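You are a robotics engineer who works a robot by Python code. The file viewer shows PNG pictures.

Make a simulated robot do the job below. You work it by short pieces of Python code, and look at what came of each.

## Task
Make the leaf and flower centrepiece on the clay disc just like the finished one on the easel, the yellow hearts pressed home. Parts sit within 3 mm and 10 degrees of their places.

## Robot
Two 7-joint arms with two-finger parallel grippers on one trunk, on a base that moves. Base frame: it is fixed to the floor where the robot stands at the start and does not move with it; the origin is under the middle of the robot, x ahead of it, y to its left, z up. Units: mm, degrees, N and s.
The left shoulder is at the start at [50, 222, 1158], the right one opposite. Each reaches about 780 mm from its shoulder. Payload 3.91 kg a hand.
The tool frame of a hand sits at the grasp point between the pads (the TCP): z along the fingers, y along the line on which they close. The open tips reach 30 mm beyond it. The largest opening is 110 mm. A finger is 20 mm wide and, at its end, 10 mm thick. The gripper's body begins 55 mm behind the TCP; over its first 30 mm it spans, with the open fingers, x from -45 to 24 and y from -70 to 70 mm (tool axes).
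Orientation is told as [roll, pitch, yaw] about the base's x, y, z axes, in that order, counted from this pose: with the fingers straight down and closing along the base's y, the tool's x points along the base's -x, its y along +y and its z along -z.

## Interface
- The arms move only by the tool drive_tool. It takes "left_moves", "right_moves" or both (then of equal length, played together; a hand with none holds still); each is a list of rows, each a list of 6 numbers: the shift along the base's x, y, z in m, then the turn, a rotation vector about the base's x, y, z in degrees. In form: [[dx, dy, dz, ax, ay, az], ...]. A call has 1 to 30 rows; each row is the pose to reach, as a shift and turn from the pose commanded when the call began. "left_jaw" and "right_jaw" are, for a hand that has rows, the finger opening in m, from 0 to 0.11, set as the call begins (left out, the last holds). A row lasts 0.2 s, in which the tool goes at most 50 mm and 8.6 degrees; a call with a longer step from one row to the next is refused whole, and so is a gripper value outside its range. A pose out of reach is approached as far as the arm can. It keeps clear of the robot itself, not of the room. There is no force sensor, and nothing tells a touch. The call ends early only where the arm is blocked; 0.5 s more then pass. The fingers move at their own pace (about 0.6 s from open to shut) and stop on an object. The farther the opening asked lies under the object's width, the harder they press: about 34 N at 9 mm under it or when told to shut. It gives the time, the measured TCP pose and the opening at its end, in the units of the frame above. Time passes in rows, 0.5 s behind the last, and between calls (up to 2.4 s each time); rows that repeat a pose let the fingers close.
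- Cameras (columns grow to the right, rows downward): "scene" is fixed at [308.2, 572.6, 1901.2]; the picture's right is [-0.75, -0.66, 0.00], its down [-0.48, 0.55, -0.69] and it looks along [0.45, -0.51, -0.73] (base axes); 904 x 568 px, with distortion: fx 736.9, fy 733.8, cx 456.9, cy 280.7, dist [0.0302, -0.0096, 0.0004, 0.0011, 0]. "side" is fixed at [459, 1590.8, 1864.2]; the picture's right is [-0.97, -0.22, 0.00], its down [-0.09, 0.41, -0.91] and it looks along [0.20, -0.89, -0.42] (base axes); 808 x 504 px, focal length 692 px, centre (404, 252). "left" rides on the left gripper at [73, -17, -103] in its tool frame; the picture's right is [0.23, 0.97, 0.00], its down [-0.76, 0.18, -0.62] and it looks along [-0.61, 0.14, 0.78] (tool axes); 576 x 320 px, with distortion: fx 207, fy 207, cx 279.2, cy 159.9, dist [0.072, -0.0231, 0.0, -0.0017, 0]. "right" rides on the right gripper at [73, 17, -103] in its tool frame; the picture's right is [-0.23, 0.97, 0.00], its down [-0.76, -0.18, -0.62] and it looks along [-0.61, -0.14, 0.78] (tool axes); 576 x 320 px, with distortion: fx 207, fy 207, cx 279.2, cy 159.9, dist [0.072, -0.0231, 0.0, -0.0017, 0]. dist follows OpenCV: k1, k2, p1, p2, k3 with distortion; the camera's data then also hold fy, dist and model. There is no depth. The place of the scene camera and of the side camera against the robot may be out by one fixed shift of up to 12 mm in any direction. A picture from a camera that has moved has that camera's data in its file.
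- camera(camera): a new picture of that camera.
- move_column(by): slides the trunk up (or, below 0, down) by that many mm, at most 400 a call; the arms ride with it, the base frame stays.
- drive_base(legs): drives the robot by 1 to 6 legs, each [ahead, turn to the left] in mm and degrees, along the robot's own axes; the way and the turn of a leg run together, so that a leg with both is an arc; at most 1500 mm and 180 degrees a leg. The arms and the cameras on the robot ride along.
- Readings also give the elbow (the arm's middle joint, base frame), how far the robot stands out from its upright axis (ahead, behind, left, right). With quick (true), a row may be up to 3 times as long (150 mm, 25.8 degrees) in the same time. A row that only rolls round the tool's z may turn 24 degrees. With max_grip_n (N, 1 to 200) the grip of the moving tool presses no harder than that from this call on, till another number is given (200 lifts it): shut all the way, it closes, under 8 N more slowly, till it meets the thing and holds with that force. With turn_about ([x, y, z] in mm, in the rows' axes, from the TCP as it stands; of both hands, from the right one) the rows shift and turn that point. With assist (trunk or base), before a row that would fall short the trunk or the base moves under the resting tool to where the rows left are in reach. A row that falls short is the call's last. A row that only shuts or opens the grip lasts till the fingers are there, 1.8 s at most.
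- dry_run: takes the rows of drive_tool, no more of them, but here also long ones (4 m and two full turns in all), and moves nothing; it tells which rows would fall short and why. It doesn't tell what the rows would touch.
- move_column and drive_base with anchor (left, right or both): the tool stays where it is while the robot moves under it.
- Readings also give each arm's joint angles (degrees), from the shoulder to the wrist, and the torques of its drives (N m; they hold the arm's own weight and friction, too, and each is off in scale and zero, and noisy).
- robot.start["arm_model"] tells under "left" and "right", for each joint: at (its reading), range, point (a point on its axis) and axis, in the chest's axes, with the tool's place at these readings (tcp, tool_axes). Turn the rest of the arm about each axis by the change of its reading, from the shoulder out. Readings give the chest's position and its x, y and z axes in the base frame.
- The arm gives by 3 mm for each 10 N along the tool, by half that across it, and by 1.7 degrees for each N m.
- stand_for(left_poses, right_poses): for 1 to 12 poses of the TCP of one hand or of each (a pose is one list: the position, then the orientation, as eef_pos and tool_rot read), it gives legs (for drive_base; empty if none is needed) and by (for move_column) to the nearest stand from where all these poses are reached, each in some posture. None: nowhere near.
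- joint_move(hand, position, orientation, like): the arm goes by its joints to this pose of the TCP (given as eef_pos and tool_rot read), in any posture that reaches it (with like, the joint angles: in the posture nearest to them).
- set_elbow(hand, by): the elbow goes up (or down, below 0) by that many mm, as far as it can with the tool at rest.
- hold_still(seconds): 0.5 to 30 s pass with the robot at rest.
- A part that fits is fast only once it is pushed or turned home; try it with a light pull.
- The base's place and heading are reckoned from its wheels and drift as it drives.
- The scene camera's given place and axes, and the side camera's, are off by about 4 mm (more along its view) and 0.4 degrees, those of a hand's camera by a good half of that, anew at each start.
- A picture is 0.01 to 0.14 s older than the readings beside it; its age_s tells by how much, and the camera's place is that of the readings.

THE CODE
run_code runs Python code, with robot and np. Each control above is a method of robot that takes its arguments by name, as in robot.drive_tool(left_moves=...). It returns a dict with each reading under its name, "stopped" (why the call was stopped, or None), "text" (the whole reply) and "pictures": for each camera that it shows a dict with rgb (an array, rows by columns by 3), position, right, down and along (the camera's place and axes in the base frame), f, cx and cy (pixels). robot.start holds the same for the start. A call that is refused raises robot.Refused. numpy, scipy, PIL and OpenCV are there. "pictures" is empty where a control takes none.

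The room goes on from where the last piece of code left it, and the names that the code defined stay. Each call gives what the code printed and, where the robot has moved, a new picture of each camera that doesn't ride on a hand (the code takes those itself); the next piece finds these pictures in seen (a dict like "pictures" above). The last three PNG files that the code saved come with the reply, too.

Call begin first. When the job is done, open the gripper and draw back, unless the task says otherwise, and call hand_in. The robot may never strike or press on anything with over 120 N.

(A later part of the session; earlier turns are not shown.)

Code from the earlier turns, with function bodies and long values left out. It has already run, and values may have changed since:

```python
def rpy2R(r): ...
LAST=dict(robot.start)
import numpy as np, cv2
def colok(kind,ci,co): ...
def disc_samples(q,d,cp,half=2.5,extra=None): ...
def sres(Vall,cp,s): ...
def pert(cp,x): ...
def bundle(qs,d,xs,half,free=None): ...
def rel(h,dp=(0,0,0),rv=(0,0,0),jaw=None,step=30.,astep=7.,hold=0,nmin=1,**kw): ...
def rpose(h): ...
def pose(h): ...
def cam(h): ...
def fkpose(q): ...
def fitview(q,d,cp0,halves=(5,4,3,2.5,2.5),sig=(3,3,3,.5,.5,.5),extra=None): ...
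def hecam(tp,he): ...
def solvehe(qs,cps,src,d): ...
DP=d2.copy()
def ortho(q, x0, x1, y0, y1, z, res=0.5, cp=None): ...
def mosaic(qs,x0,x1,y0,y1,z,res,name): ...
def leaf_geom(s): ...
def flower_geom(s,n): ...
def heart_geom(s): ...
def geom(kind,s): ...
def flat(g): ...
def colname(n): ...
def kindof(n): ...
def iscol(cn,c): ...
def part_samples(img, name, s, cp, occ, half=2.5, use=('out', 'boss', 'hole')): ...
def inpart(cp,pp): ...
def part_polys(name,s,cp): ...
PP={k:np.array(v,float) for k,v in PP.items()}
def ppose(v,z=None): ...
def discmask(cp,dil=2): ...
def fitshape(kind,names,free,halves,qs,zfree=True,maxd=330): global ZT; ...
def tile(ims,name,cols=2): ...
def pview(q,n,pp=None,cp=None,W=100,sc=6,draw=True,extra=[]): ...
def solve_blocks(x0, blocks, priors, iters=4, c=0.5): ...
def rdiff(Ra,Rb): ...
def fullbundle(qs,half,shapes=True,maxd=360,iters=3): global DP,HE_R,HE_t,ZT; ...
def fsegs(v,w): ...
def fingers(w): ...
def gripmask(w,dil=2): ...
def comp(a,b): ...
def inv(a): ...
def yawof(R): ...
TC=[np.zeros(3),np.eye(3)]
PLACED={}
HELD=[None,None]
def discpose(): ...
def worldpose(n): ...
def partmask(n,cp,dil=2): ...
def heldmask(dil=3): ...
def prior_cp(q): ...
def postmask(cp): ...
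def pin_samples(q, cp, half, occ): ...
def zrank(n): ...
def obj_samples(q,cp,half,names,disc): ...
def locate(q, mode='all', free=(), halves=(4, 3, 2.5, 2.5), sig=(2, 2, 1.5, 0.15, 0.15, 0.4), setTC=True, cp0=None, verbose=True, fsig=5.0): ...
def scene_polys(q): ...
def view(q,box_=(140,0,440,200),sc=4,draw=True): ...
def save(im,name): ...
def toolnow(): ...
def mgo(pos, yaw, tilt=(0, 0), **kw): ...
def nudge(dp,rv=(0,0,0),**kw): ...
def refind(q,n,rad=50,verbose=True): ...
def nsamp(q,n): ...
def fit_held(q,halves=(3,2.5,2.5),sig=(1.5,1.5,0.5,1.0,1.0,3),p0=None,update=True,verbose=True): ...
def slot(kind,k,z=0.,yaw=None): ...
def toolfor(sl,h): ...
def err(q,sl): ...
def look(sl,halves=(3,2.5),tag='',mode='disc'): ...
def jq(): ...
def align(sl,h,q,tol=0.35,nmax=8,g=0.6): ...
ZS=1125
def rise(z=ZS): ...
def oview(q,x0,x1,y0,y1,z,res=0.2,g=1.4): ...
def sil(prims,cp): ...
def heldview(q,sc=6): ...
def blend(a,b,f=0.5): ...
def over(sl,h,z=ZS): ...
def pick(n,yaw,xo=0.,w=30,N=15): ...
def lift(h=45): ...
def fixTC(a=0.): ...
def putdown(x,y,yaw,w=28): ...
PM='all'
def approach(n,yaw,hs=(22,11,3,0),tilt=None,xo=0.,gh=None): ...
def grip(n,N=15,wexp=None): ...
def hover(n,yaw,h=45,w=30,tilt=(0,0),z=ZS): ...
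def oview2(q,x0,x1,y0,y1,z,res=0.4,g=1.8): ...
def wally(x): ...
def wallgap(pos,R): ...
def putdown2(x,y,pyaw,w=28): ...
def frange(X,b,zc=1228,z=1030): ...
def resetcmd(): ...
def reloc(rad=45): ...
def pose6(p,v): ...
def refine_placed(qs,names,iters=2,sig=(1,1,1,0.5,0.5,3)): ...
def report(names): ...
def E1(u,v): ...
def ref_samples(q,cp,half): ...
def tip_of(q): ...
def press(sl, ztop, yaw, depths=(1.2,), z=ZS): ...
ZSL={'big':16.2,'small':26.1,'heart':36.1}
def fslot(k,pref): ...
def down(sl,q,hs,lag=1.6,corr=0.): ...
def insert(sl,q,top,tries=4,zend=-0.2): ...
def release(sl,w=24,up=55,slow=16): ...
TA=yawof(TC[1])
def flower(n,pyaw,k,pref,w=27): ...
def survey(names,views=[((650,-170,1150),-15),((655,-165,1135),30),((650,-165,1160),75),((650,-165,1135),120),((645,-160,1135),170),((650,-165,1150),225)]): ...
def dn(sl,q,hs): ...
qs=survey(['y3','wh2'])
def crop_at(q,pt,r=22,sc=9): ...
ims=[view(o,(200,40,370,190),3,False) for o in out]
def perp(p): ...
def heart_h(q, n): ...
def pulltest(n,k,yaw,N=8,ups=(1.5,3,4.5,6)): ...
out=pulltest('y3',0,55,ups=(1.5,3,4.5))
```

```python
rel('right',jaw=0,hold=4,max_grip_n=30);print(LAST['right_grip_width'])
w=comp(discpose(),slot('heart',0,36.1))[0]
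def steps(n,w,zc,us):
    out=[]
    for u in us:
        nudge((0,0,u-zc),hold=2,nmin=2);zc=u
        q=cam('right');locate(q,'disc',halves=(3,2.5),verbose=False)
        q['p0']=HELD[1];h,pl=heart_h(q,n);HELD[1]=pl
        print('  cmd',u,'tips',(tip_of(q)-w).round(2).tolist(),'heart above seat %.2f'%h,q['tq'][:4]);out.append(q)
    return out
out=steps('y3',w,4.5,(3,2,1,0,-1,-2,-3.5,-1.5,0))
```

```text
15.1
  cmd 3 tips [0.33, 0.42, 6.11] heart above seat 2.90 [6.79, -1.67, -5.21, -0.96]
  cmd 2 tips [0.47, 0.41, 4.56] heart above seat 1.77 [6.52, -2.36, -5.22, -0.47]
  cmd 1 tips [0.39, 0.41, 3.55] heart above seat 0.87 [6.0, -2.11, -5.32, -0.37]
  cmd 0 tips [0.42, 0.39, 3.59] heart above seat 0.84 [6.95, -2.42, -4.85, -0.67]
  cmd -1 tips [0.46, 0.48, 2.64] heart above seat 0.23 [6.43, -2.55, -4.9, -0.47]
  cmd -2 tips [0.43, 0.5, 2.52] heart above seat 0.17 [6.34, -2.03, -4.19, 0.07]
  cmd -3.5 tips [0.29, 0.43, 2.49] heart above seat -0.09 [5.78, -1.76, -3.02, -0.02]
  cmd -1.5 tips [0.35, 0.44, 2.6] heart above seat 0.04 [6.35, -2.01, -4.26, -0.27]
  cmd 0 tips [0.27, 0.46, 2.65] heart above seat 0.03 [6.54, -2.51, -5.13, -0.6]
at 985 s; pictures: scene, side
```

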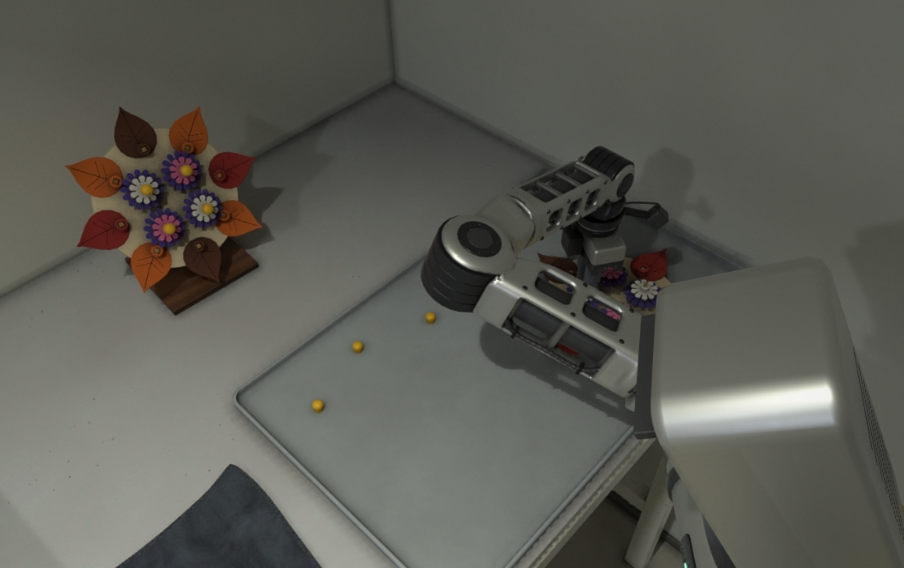

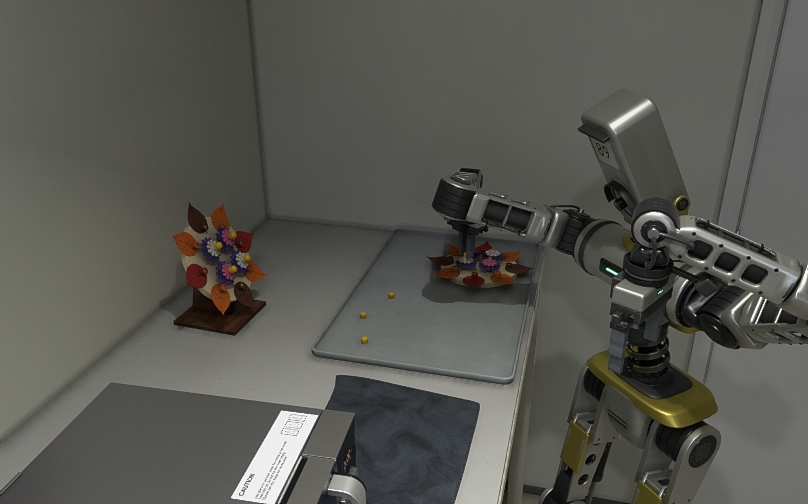

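```python
out=steps('y3',w,0,(0.8,1.5,0,-3.5,-0.8))
sl=(PLACED['y3'][0].copy(),PLACED['y3'][1].copy())
q=release(sl,w=26,slow=14)
```

```text
cmd 0.8 tips [0.32, 0.42, 3.78] heart above seat 0.94 [6.77, -2.65, -5.19, -0.05]
  cmd 1.5 tips [0.36, 0.19, 3.72] heart above seat 0.63 [6.65, -2.31, -5.16, -0.53]
  cmd 0 tips [0.52, 0.3, 2.66] heart above seat 0.04 [6.83, -2.83, -5.02, -0.66]
  cmd -3.5 tips [0.42, 0.37, 2.47] heart above seat -0.14 [6.08, -1.53, -2.8, 0.18]
  cmd -0.8 tips [0.42, 0.33, 2.6] heart above seat -0.07 [6.56, -2.53, -4.44, -0.05]
 loc n=1142 mad=0.12 dx=[-0.72, -0.63, -0.97, 0.06, 0.1, 0.02, 0.24, -0.04, -0.1] ['disc', 'br2', 'or2', 'or4', 'red2', 'or1', 'pur1', 'pur2', 'pur3', 'pur4', 'pink2', 'pink1', 'wh2', 'y3']
 placed y3 offset [0.14, -0.2, 0.0] yaw -0.1 (58, 0)
at 993 s; pictures: scene, side
```

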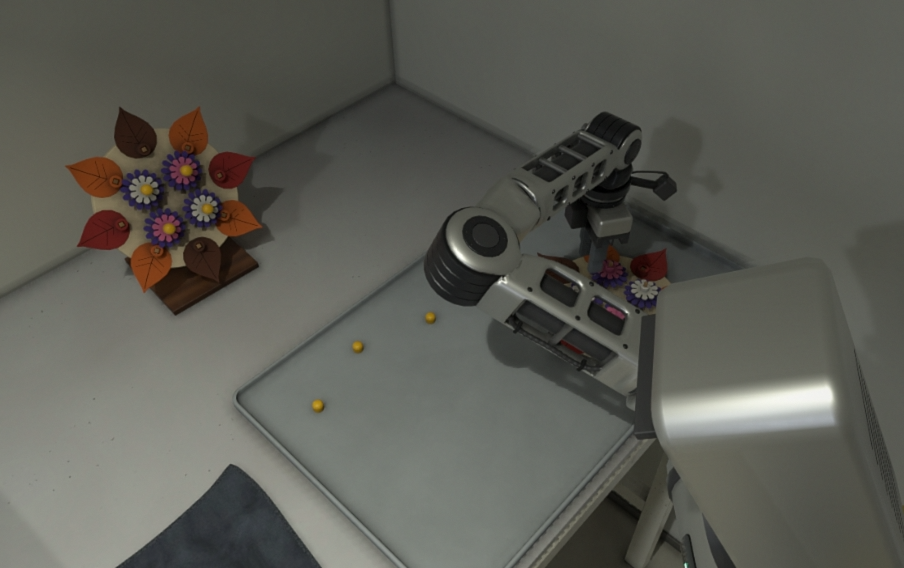

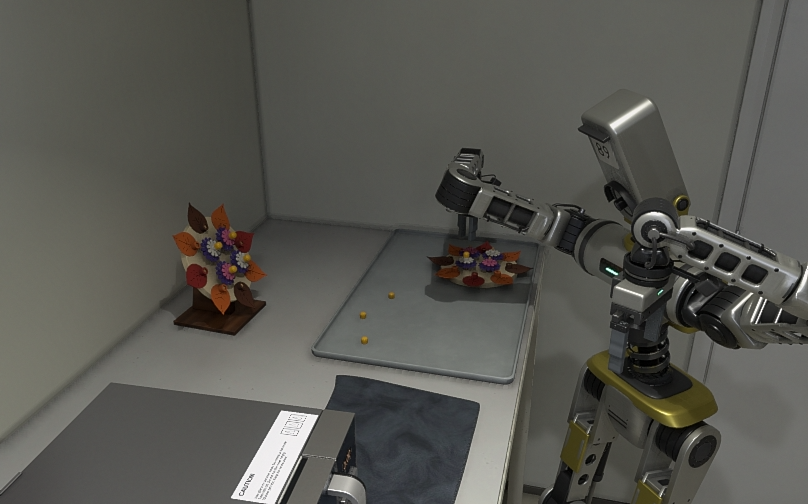

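```python
def pulltest(n,k,yaw,N=3,ups=(1.5,3,4.5),hold=16):
    w=comp(discpose(),slot('heart',k,36.1))[0];rise(min(ZS,w[2]+30.5+40));Rt=rpy2R((0,0,yaw))
    if np.linalg.norm(np.array(LAST['right_eef_pos'][:2])-w[:2])>8: 
        rise(ZS);mgo((w[0],w[1],ZS),yaw,jaw=24)
    else: rel('right',jaw=24,hold=3,max_grip_n=30)
    mgo((w[0],w[1],w[2]+30.5+22),yaw,hold=2,step=20)
    for h in(16,1.5,1.5):
        q=cam('right');locate(q,'disc',halves=(4,3,2.5),verbose=False)
        if q['n']<150 or q['mad']>0.35: raise RuntimeError('disc not located well')
        nudge(w+[0,0,h]-tip_of(q),rdiff(Rt,q['tool'][1]),hold=2)
    rel('right',jaw=0,hold=hold,max_grip_n=N);print(' width',LAST['right_grip_width'])
    if abs(LAST['right_grip_width']-15.1)>0.8:
        rel('right',hold=15);print(' width',LAST['right_grip_width'])
    HELD[0]=n;out=[];zc=0;pl=None
    for u in (0,)+tuple(ups):
        if u: nudge((0,0,u-zc),hold=2,nmin=2);zc=u
        q=cam('right');
        if pl is None:
            HELD[0]=None;locate(q,'disc',halves=(3,2.5),verbose=False);HELD[0]=n
            HELD[1]=comp(inv(q['tool']),comp(discpose(),PLACED[n]));pl=HELD[1]
        else: locate(q,'disc',halves=(3,2.5),verbose=False)
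        q['p0']=pl;h,pl=heart_h(q,n);HELD[1]=pl;q['h']=h
        print('  up',u,'tips',(tip_of(q)-w).round(2).tolist(),'heart above seat %.2f'%h,q['tq'][:4],q['w']);out.append(q)
    return out
out=pulltest('y3',0,55)
tile([heldview(o,4) for o in out],'a.png')
```

```text
width 15.7
  up 0 tips [-0.02, -0.28, 1.51] heart above seat -0.23 [6.51, -2.12, -5.02, 0.13] 15.7
  up 1.5 tips [0.23, -0.06, 2.25] heart above seat -0.03 [6.72, -2.67, -5.61, -0.83] 15.7
  up 3 tips [0.44, 0.31, 3.69] heart above seat -0.09 [7.06, -3.1, -5.75, -0.3] 15.7
  up 4.5 tips [0.45, 0.33, 5.24] heart above seat -0.08 [7.3, -2.91, -6.18, -0.85] 15.8
at 1004 s; pictures: scene, side, a.png
```

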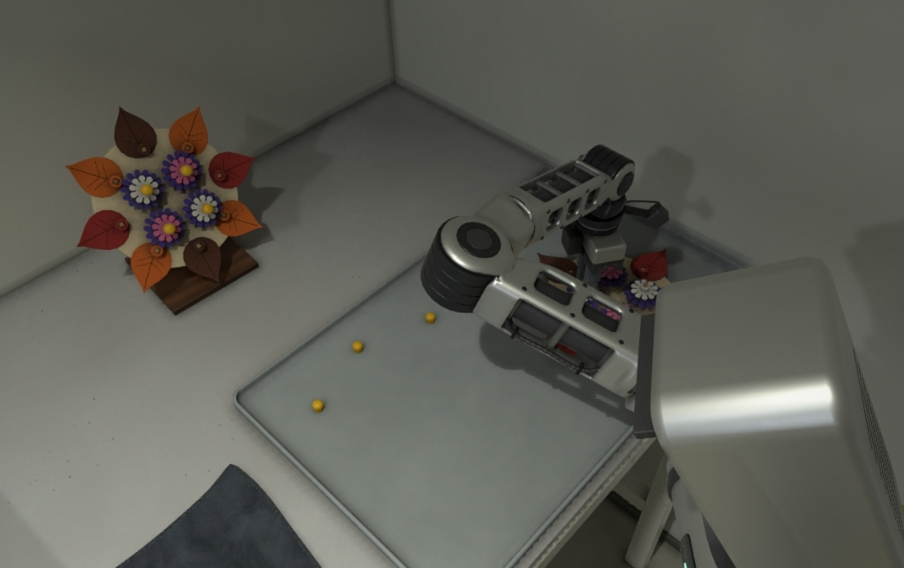

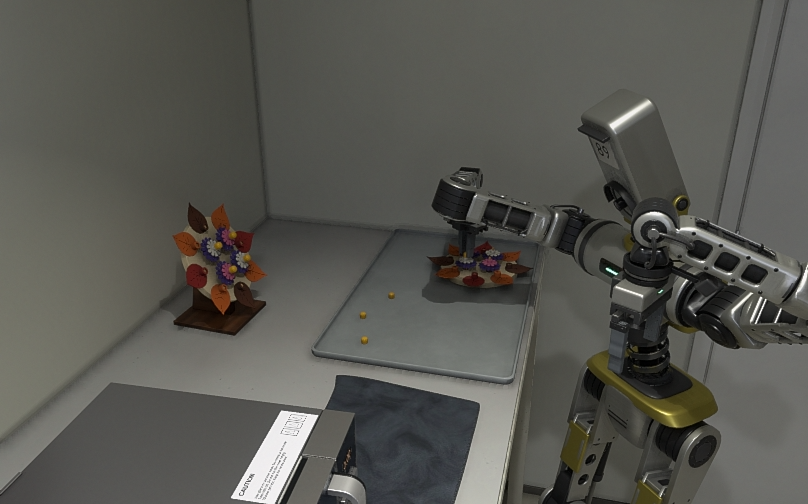

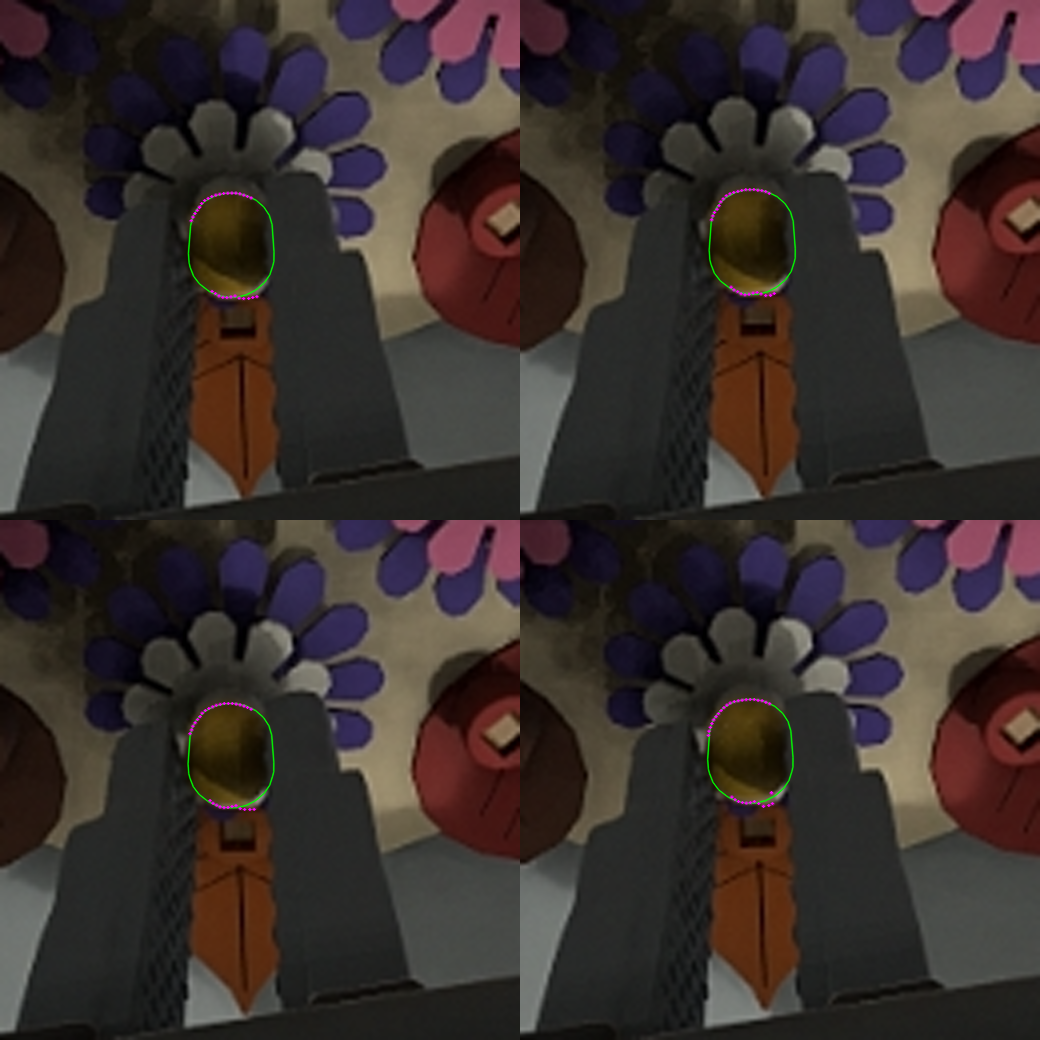

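```python
rel('right',jaw=26,hold=4,max_grip_n=30);HELD[0]=None
nudge((0,0,14),step=8);nudge((0,0,40),step=20)
print(PM, {n:PP[n] for n in ('y4','y2','y1')}, TA, TC)
q=hover('y4',100,45,30)
save(view(q,(0,0,576,320),2,True),'a.png')
print(q['dx'].round(2),q['n'],q['mad'])
```

```text
all {'y4': array([850.5,  39.9,  -6.4]), 'y2': array([894.7, 156.1,   0.5]), 'y1': array([859.6, 266.3,   1.4])} -0.1585345165394273 [array([-0.4,  2.2, -1.1]), array([[ 1.,  0.,  0.],
       [-0.,  1.,  0.],
       [ 0.,  0.,  1.]])]
right [851.7, 39.4, 1070.0] [-0.2, -0.1, 100.3] w 30.6 q [102.2, -1.9, 97.2, 90.5, 78.0, 83.3, 32.7] el [639.6, 235.7, 1288.2] t 1010.4
 loc n=60 mad=0.09 dx=[-0.07, -0.08, 0.63, 0.0, 0.0, -0.0, 0.44, 0.52, 1.32] ['y4']
  y4 [850.9  40.4  -5.1] (60, 0)
[-0.1 -0.1  0.6  0.   0.  -0.   0.4  0.5  1.3] 60 0.08896972833937387
at 1010 s; pictures: scene, side, a.png
```

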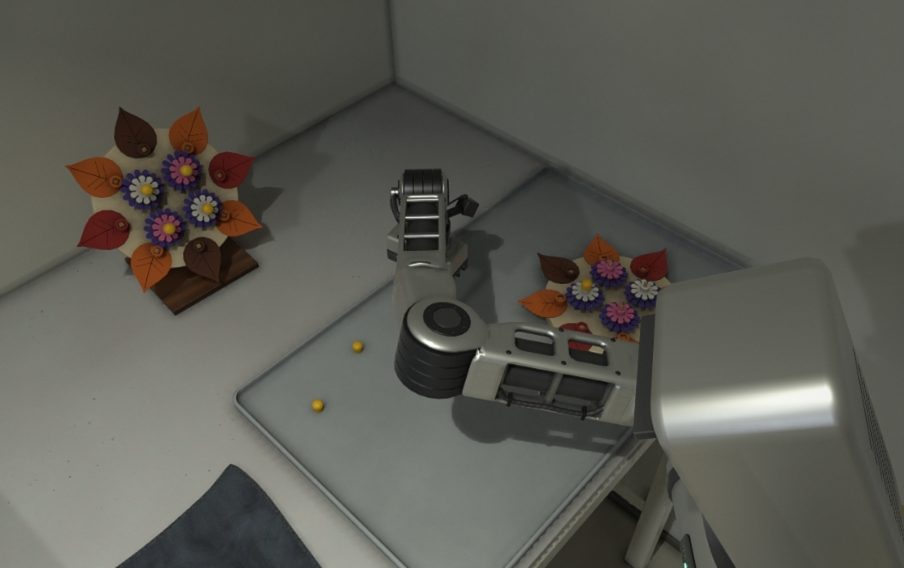

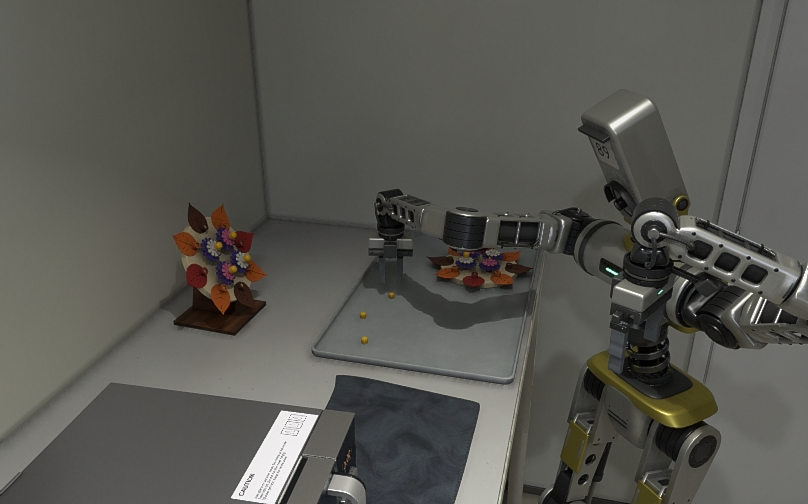

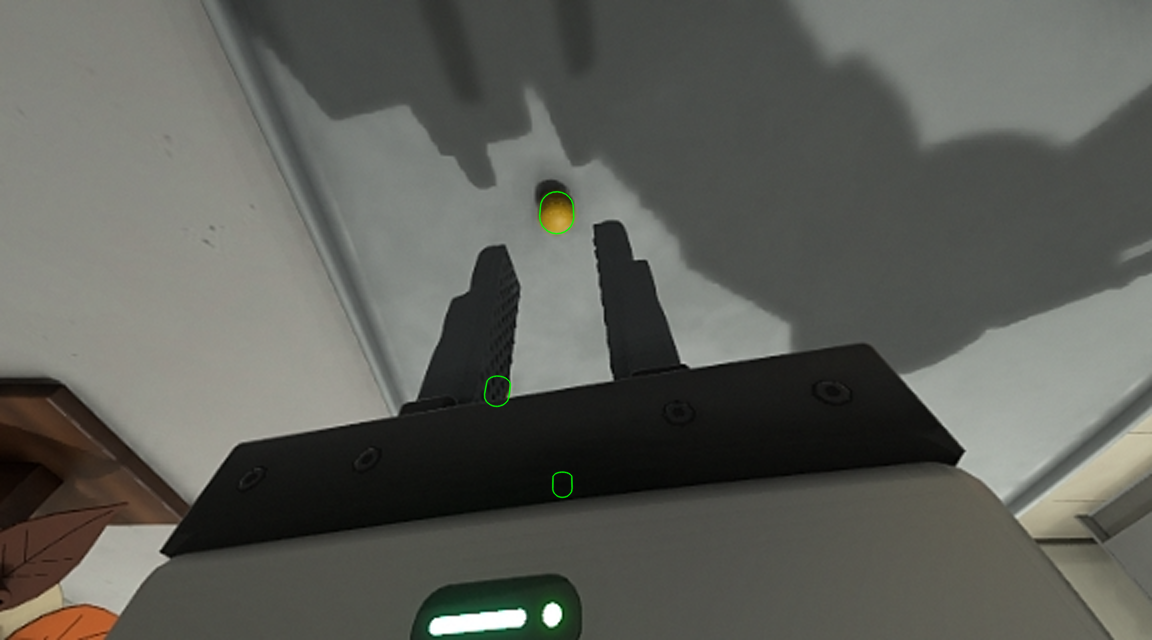

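```python
q=hover('y4',160,45,30,z=1085)
save(view(q,(0,0,576,320),2,True),'a.png')
print(q['dx'].round(2),q['n'],q['mad'])
```

```text
right [849.7, 39.3, 1070.6] [0.0, -0.1, 160.2] w 30.6 q [106.4, -1.3, 101.5, 90.7, 73.5, 79.3, -26.1] el [638.4, 231.3, 1308.6] t 1013.8
 loc n=407 mad=0.14 dx=[-2.15, -0.32, 1.07, -0.0, -0.38, -0.11, -0.77, -0.71, -0.21] ['disc', 'br2', 'or4', 'pur4', 'y2', 'y4']
  y4 [850.1  39.7  -5.3] (61, 0)
[-2.1 -0.3  1.1 -0.  -0.4 -0.1 -0.8 -0.7 -0.2] 407 0.14085859719785992
at 1014 s; pictures: scene, side, a.png
```

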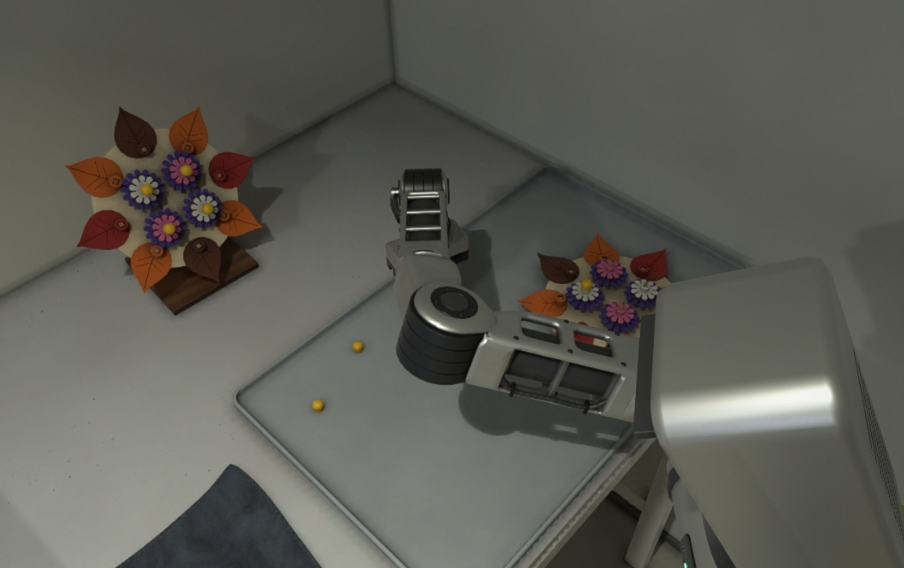

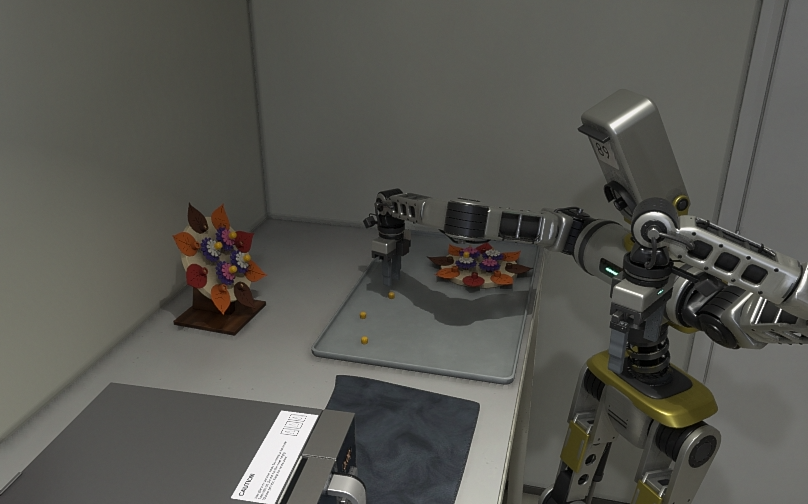

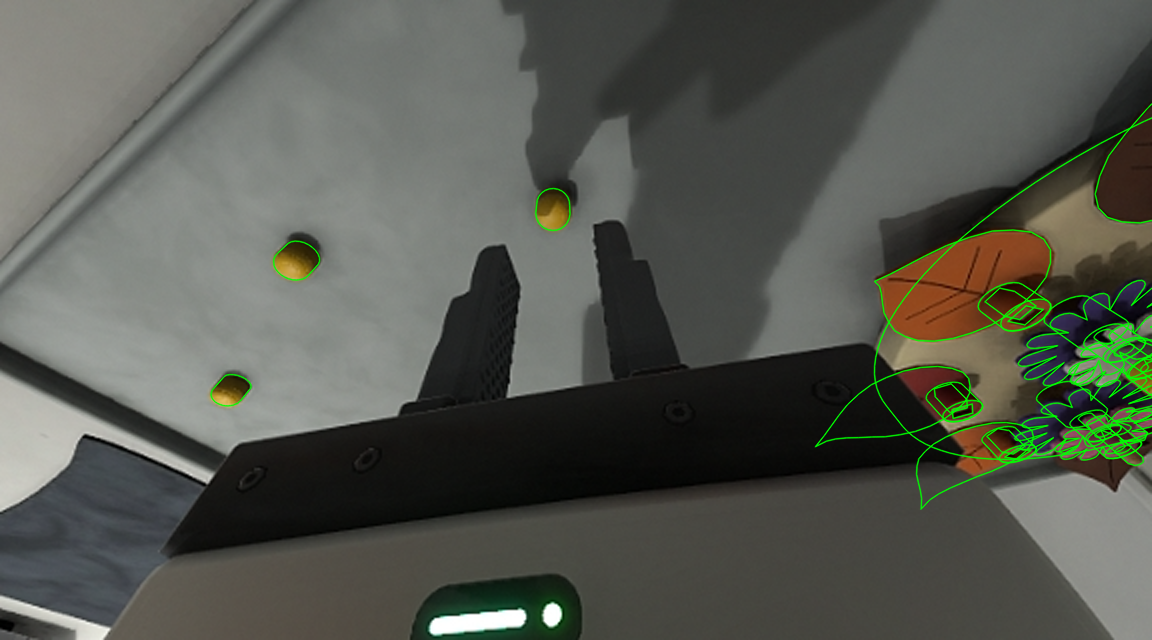

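```python
approach('y4',163);qa=grip('y4',25);qb=lift();im=heldview(qb,4.6);fixTC(TA)
sl=fslot(2,133);top=DP[12]-ZSL['heart'];q=over(sl,top+12)
q=align(sl,top+3.7,q,0.6,3)
tile([im,view(q,(220,70,350,200),4.6,True)],'a.png')
```

```text
h 22 part in tool [-0.44, -0.05, 53.07] tips over tray 24.6 n 381 (65, 0) mad 0.16 dx [-0.7, 1.0, 0.4, -0.2, -0.4, 0.1, 0.1, 0.0, -0.2]
 h 11 part in tool [-0.11, 0.88, 41.71] tips over tray 13.2 n 334 (65, 0) mad 0.19 dx [-0.5, 0.7, 0.3, -0.1, -0.4, 0.0, 0.0, 0.3, 0.9]
 h 3 part in tool [0.91, -0.14, 32.44] tips over tray 3.9 n 171 (70, 0) mad 0.13 dx [0.9, 0.8, -0.2, -0.1, 0.0, 0.1, 0.5, 0.7, 1.9]
 h 0 part in tool [0.56, 0.51, 31.6] tips over tray 3.1 n 223 (69, 0) mad 0.14 dx [-0.4, -0.2, 0.3, -0.1, -0.0, -0.1, -0.0, -0.0, -1.0]
 width 15.2
 in tool [0.14, 0.03, 31.6] yaw -166.0 (27, 0) [-0.0, 0.2, 0.1, -0.2, -0.0, -0.0, -0.2, 0.5, 0.4]
 held y4 [0.81, 0.15, 31.06] tilt [-1.1, 0.3] yaw -166.0 n 28 0 mad 0.21 sd [0.35, 0.28, 0.62, 1.44, 1.38, 2.89]
right [617.3, -133.6, 1126.6] [0.2, 0.0, 133.8] w 15.2 q [122.9, 12.6, 77.9, 128.0, 61.5, 73.7, -53.3] el [645.7, 141.7, 1388.3] t 1025.7
   err [0.72, -1.86, 41.95] [0.3, 0.0, 0.2] n 1207 mad 0.15 tq [5.18, -3.94, -3.97, -1.4]
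   err [-0.83, -0.5, 19.45] [-0.4, 0.0, -0.2] n 1252 mad 0.18 tq [6.09, -3.28, -4.51, -1.34]
  al11.0 err [-0.25, 0.35, 11.35] [-0.4, 0.0, -0.3] n 1287 mad 0.17 tq [4.99, -3.81, -3.88, -0.68]
at 1027 s; pictures: scene, side, a.png
```

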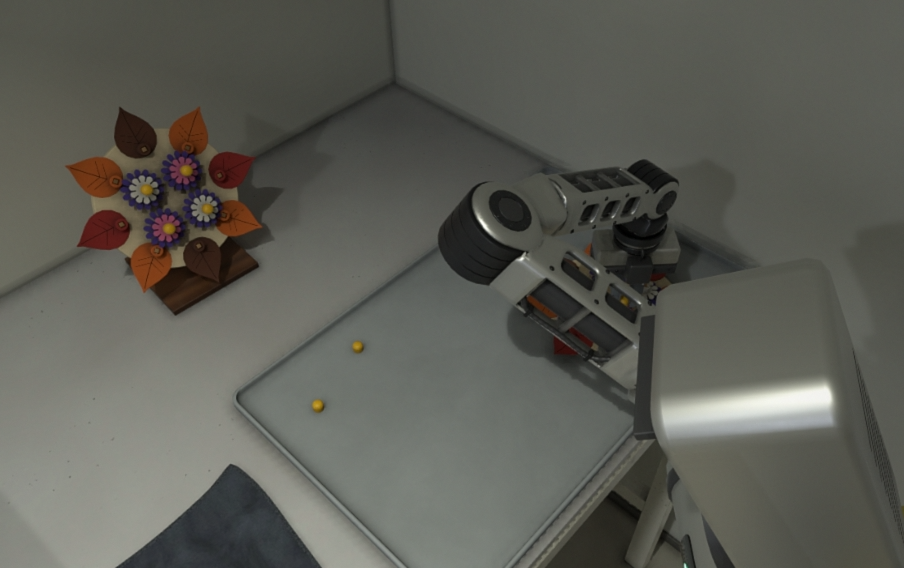

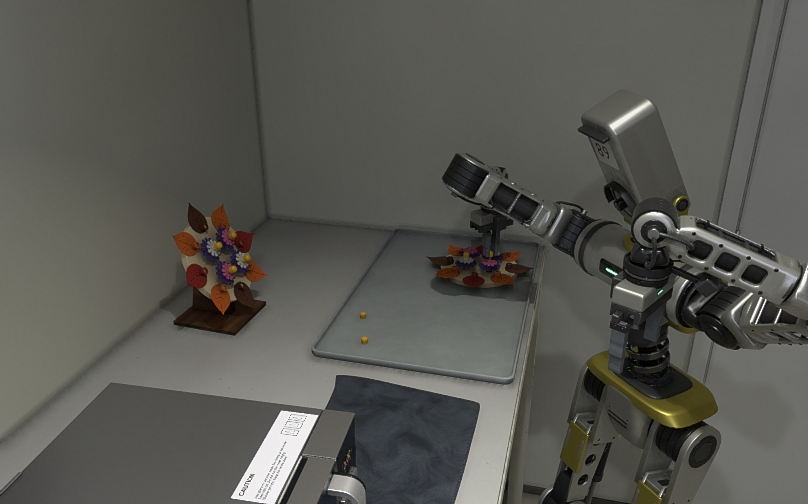

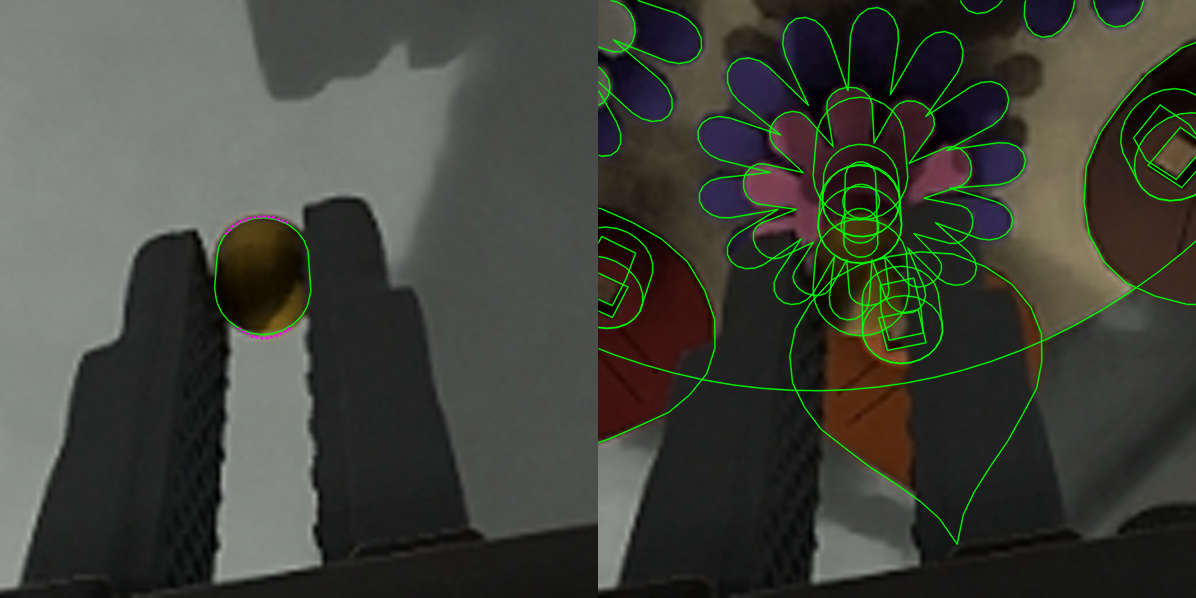

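```python
q=align(sl,top+1.4,q,0.4,6)
q,ok=down(sl,q,(top-0.8,top-2.4,top-4.0),lag=1.4)
p=fit_held(q,sig=(1,1,0.7,1.5,1.5,2),update=False);print(ok,perp(p)-perp(HELD[1]))
if ok and abs(perp(p)-perp(HELD[1]))<0.6:
    PLACED['y4']=(sl[0].copy(),sl[1].copy());pl=PLACED.pop('y4')
    rel('right',jaw=26,hold=4)
    q=cam('right');locate(q,'disc',halves=(3,2.5),verbose=False)
    PLACED['y4']=pl;q['p0']=HELD[1];h,p=heart_h(q,'y4');print('heart above seat',h);PLACED.pop('y4')
    save(heldview(q),'a.png')
```

```text
al8.7 err [0.58, -0.32, 8.85] [-0.4, -0.0, -0.3] n 1303 mad 0.19 tq [5.18, -3.77, -4.12, -0.85]
  al8.7 err [-0.15, 0.43, 7.87] [-0.4, 0.0, -0.3] n 1310 mad 0.19 tq [5.1, -3.61, -4.99, -0.99]
  al8.7 err [-0.09, 0.42, 7.94] [-0.4, 0.0, -0.3] n 1312 mad 0.18 tq [5.44, -3.38, -4.48, -0.64]
  al8.7 err [0.6, -0.39, 8.99] [-0.4, -0.0, -0.3] n 1294 mad 0.19 tq [5.85, -3.31, -3.92, -1.25]
  al8.7 err [-0.17, 0.41, 8.89] [-0.4, -0.0, -0.3] n 1306 mad 0.19 tq [5.13, -3.82, -3.97, -1.08]
  al8.7 err [-0.05, 0.38, 8.94] [-0.4, 0.0, -0.2] n 1296 mad 0.19 tq [5.43, -3.12, -4.22, -1.21]
  dn6.5 err [-0.84, -0.31, 6.77] [-0.4, 0.0, -0.3] n 1321 mad 0.19 tq [5.75, -3.1, -4.09, -1.08]
  dn4.9 err [-0.37, -0.05, 4.84] [-0.4, -0.0, -0.3] n 1318 mad 0.19 tq [5.24, -2.72, -4.36, -0.77]
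  dn3.3 err [-0.35, 0.24, 3.08] [-0.4, -0.0, -0.3] n 1323 mad 0.19 tq [5.31, -2.81, -3.78, -1.04]
 held y4 [0.8, 0.26, 31.52] tilt [-0.4, 0.7] yaw -166.0 n 23 0 mad 0.08 sd [0.34, 0.23, 0.65, 1.47, 1.44, 1.97]
True 0.4686516951976465
heart above seat -0.5112581589482968
at 1036 s; pictures: scene, side, a.png
```

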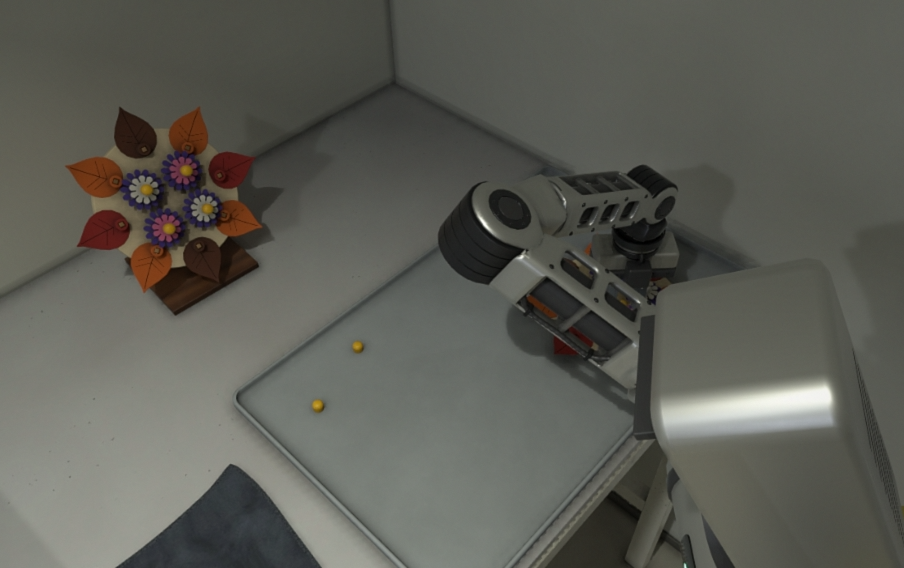

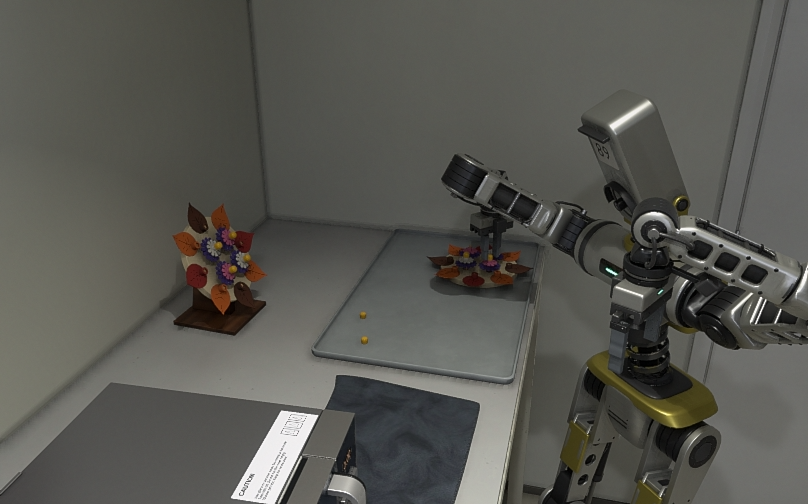

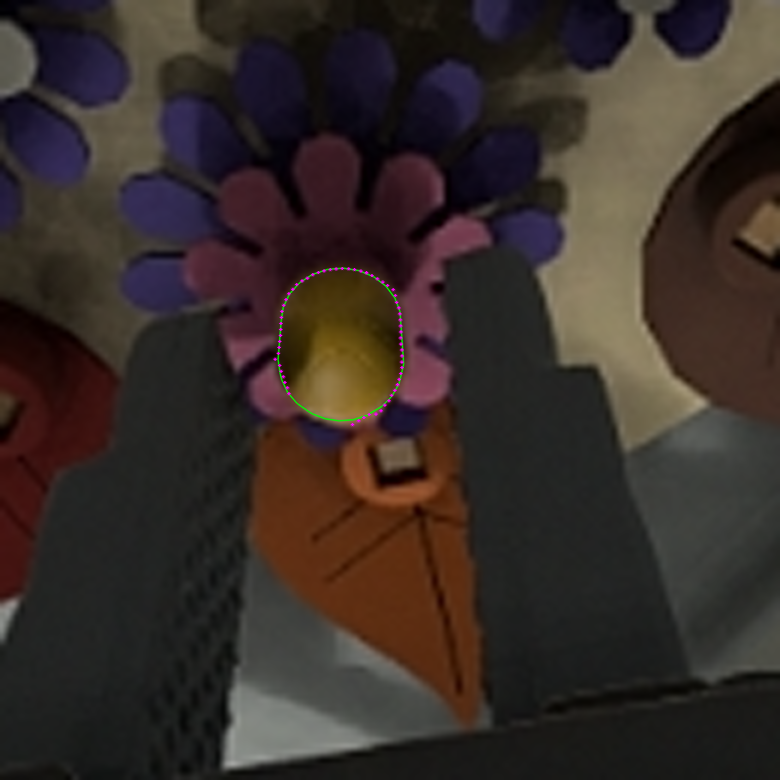

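```python
q=release(sl,w=26,up=30,slow=14)
out=pulltest('y4',2,133,ups=(1.5,3))
tile([heldview(o,4) for o in out],'a.png')
```

```text
loc n=1268 mad=0.15 dx=[0.0, -0.47, -0.15, 0.02, 0.02, -0.02, 0.32, -0.38, 0.67] ['disc', 'or3', 'or4', 'br1', 'red2', 'or1', 'pur1', 'pur2', 'pur3', 'pur4', 'pink1', 'wh1', 'wh2', 'y3', 'y4']
 placed y4 offset [-0.02, -0.5, 0.0] yaw 0.7 (56, 0)
 width 15.4
  up 0 tips [0.35, -0.58, 1.59] heart above seat 0.48 [5.1, -3.54, -4.28, -1.09] 15.4
  up 1.5 tips [0.58, -0.23, 3.11] heart above seat 2.24 [5.35, -3.83, -4.08, -1.14] 15.4
  up 3 tips [0.51, -0.23, 4.14] heart above seat 3.57 [5.15, -4.22, -4.21, -0.72] 15.4
at 1049 s; pictures: scene, side, a.png
```

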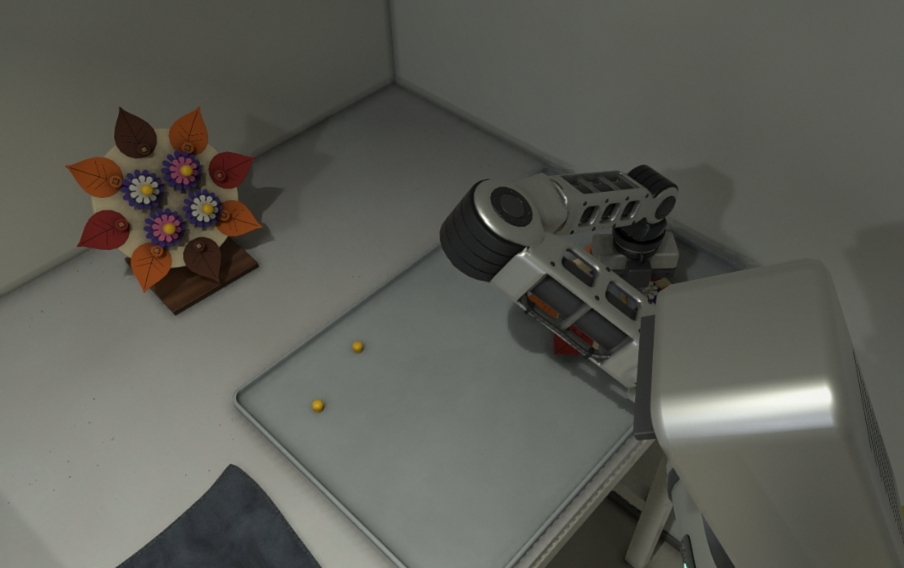

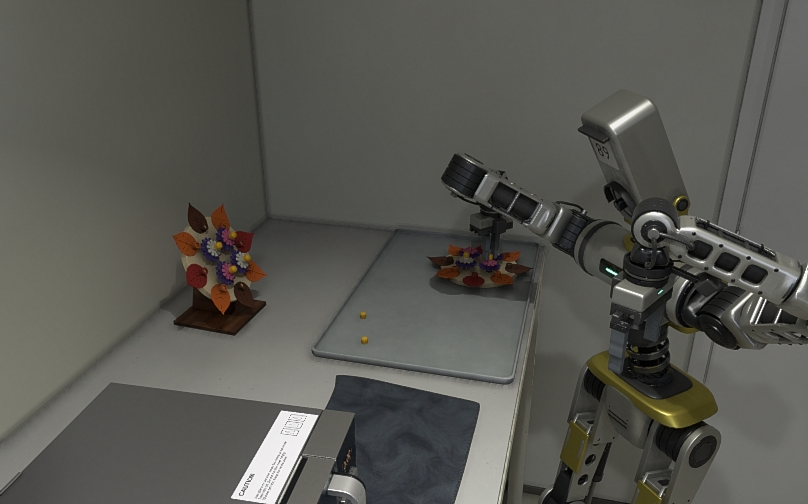

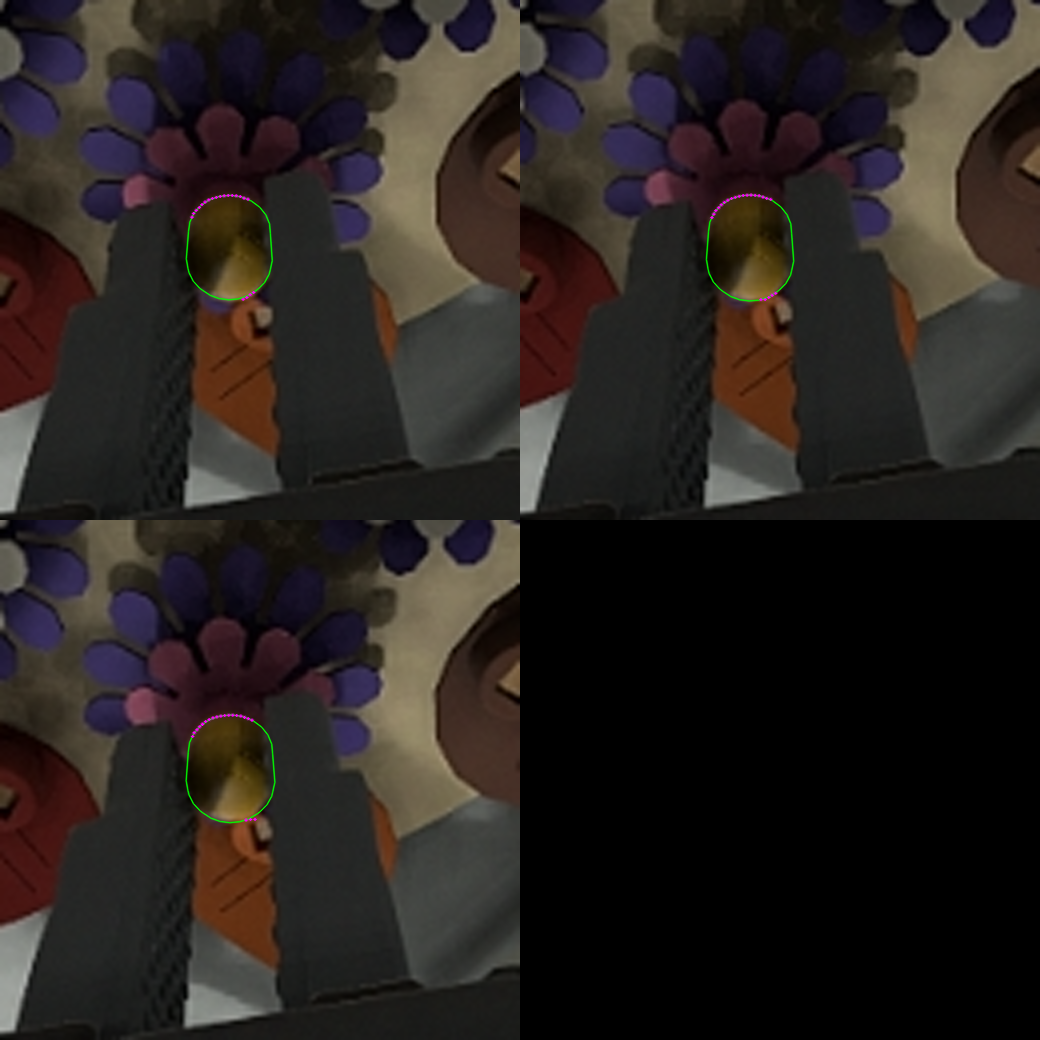

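```python
rel('right',jaw=0,hold=4,max_grip_n=32);print(LAST['right_grip_width'])
w=comp(discpose(),slot('heart',2,36.1))[0]
out=steps('y4',w,3,(1,-1,-3,-5,-3,-1.2))
rel('right',jaw=24,hold=4);HELD[0]=None
nudge((0,0,14),step=8)
out=pulltest('y4',2,133,ups=(1.5,3,4.5))
tile([heldview(o,4) for o in out],'a.png')
```

```text
15.0
  cmd 1 tips [0.06, -0.09, 3.11] heart above seat 3.22 [5.03, -4.31, -3.71, -0.43]
  cmd -1 tips [0.2, -0.13, 1.48] heart above seat 1.33 [5.73, -2.96, -4.1, -0.82]
  cmd -3 tips [0.17, -0.16, 1.34] heart above seat 1.14 [5.11, -2.65, -2.87, 0.06]
  cmd -5 tips [0.18, -0.21, 1.38] heart above seat 1.00 [4.92, -1.84, -2.21, 0.34]
  cmd -3 tips [0.18, -0.25, 1.45] heart above seat 1.02 [4.74, -2.22, -2.57, -0.22]
  cmd -1.2 tips [0.27, -0.42, 1.81] heart above seat 1.13 [5.18, -3.02, -3.25, 0.0]
 width 15.5
  up 0 tips [-0.65, 0.62, 2.95] heart above seat 0.90 [5.54, -4.04, -3.82, -1.28] 15.5
  up 1.5 tips [-0.7, 0.6, 2.95] heart above seat 1.04 [6.14, -3.59, -4.81, -1.8] 15.5
  up 3 tips [-0.62, 0.51, 4.54] heart above seat 1.12 [6.08, -5.34, -4.51, -1.66] 15.9
  up 4.5 tips [-0.76, 0.7, 5.84] heart above seat 1.18 [6.28, -4.99, -4.32, -1.64] 15.8
at 1070 s; pictures: scene, side, a.png
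```

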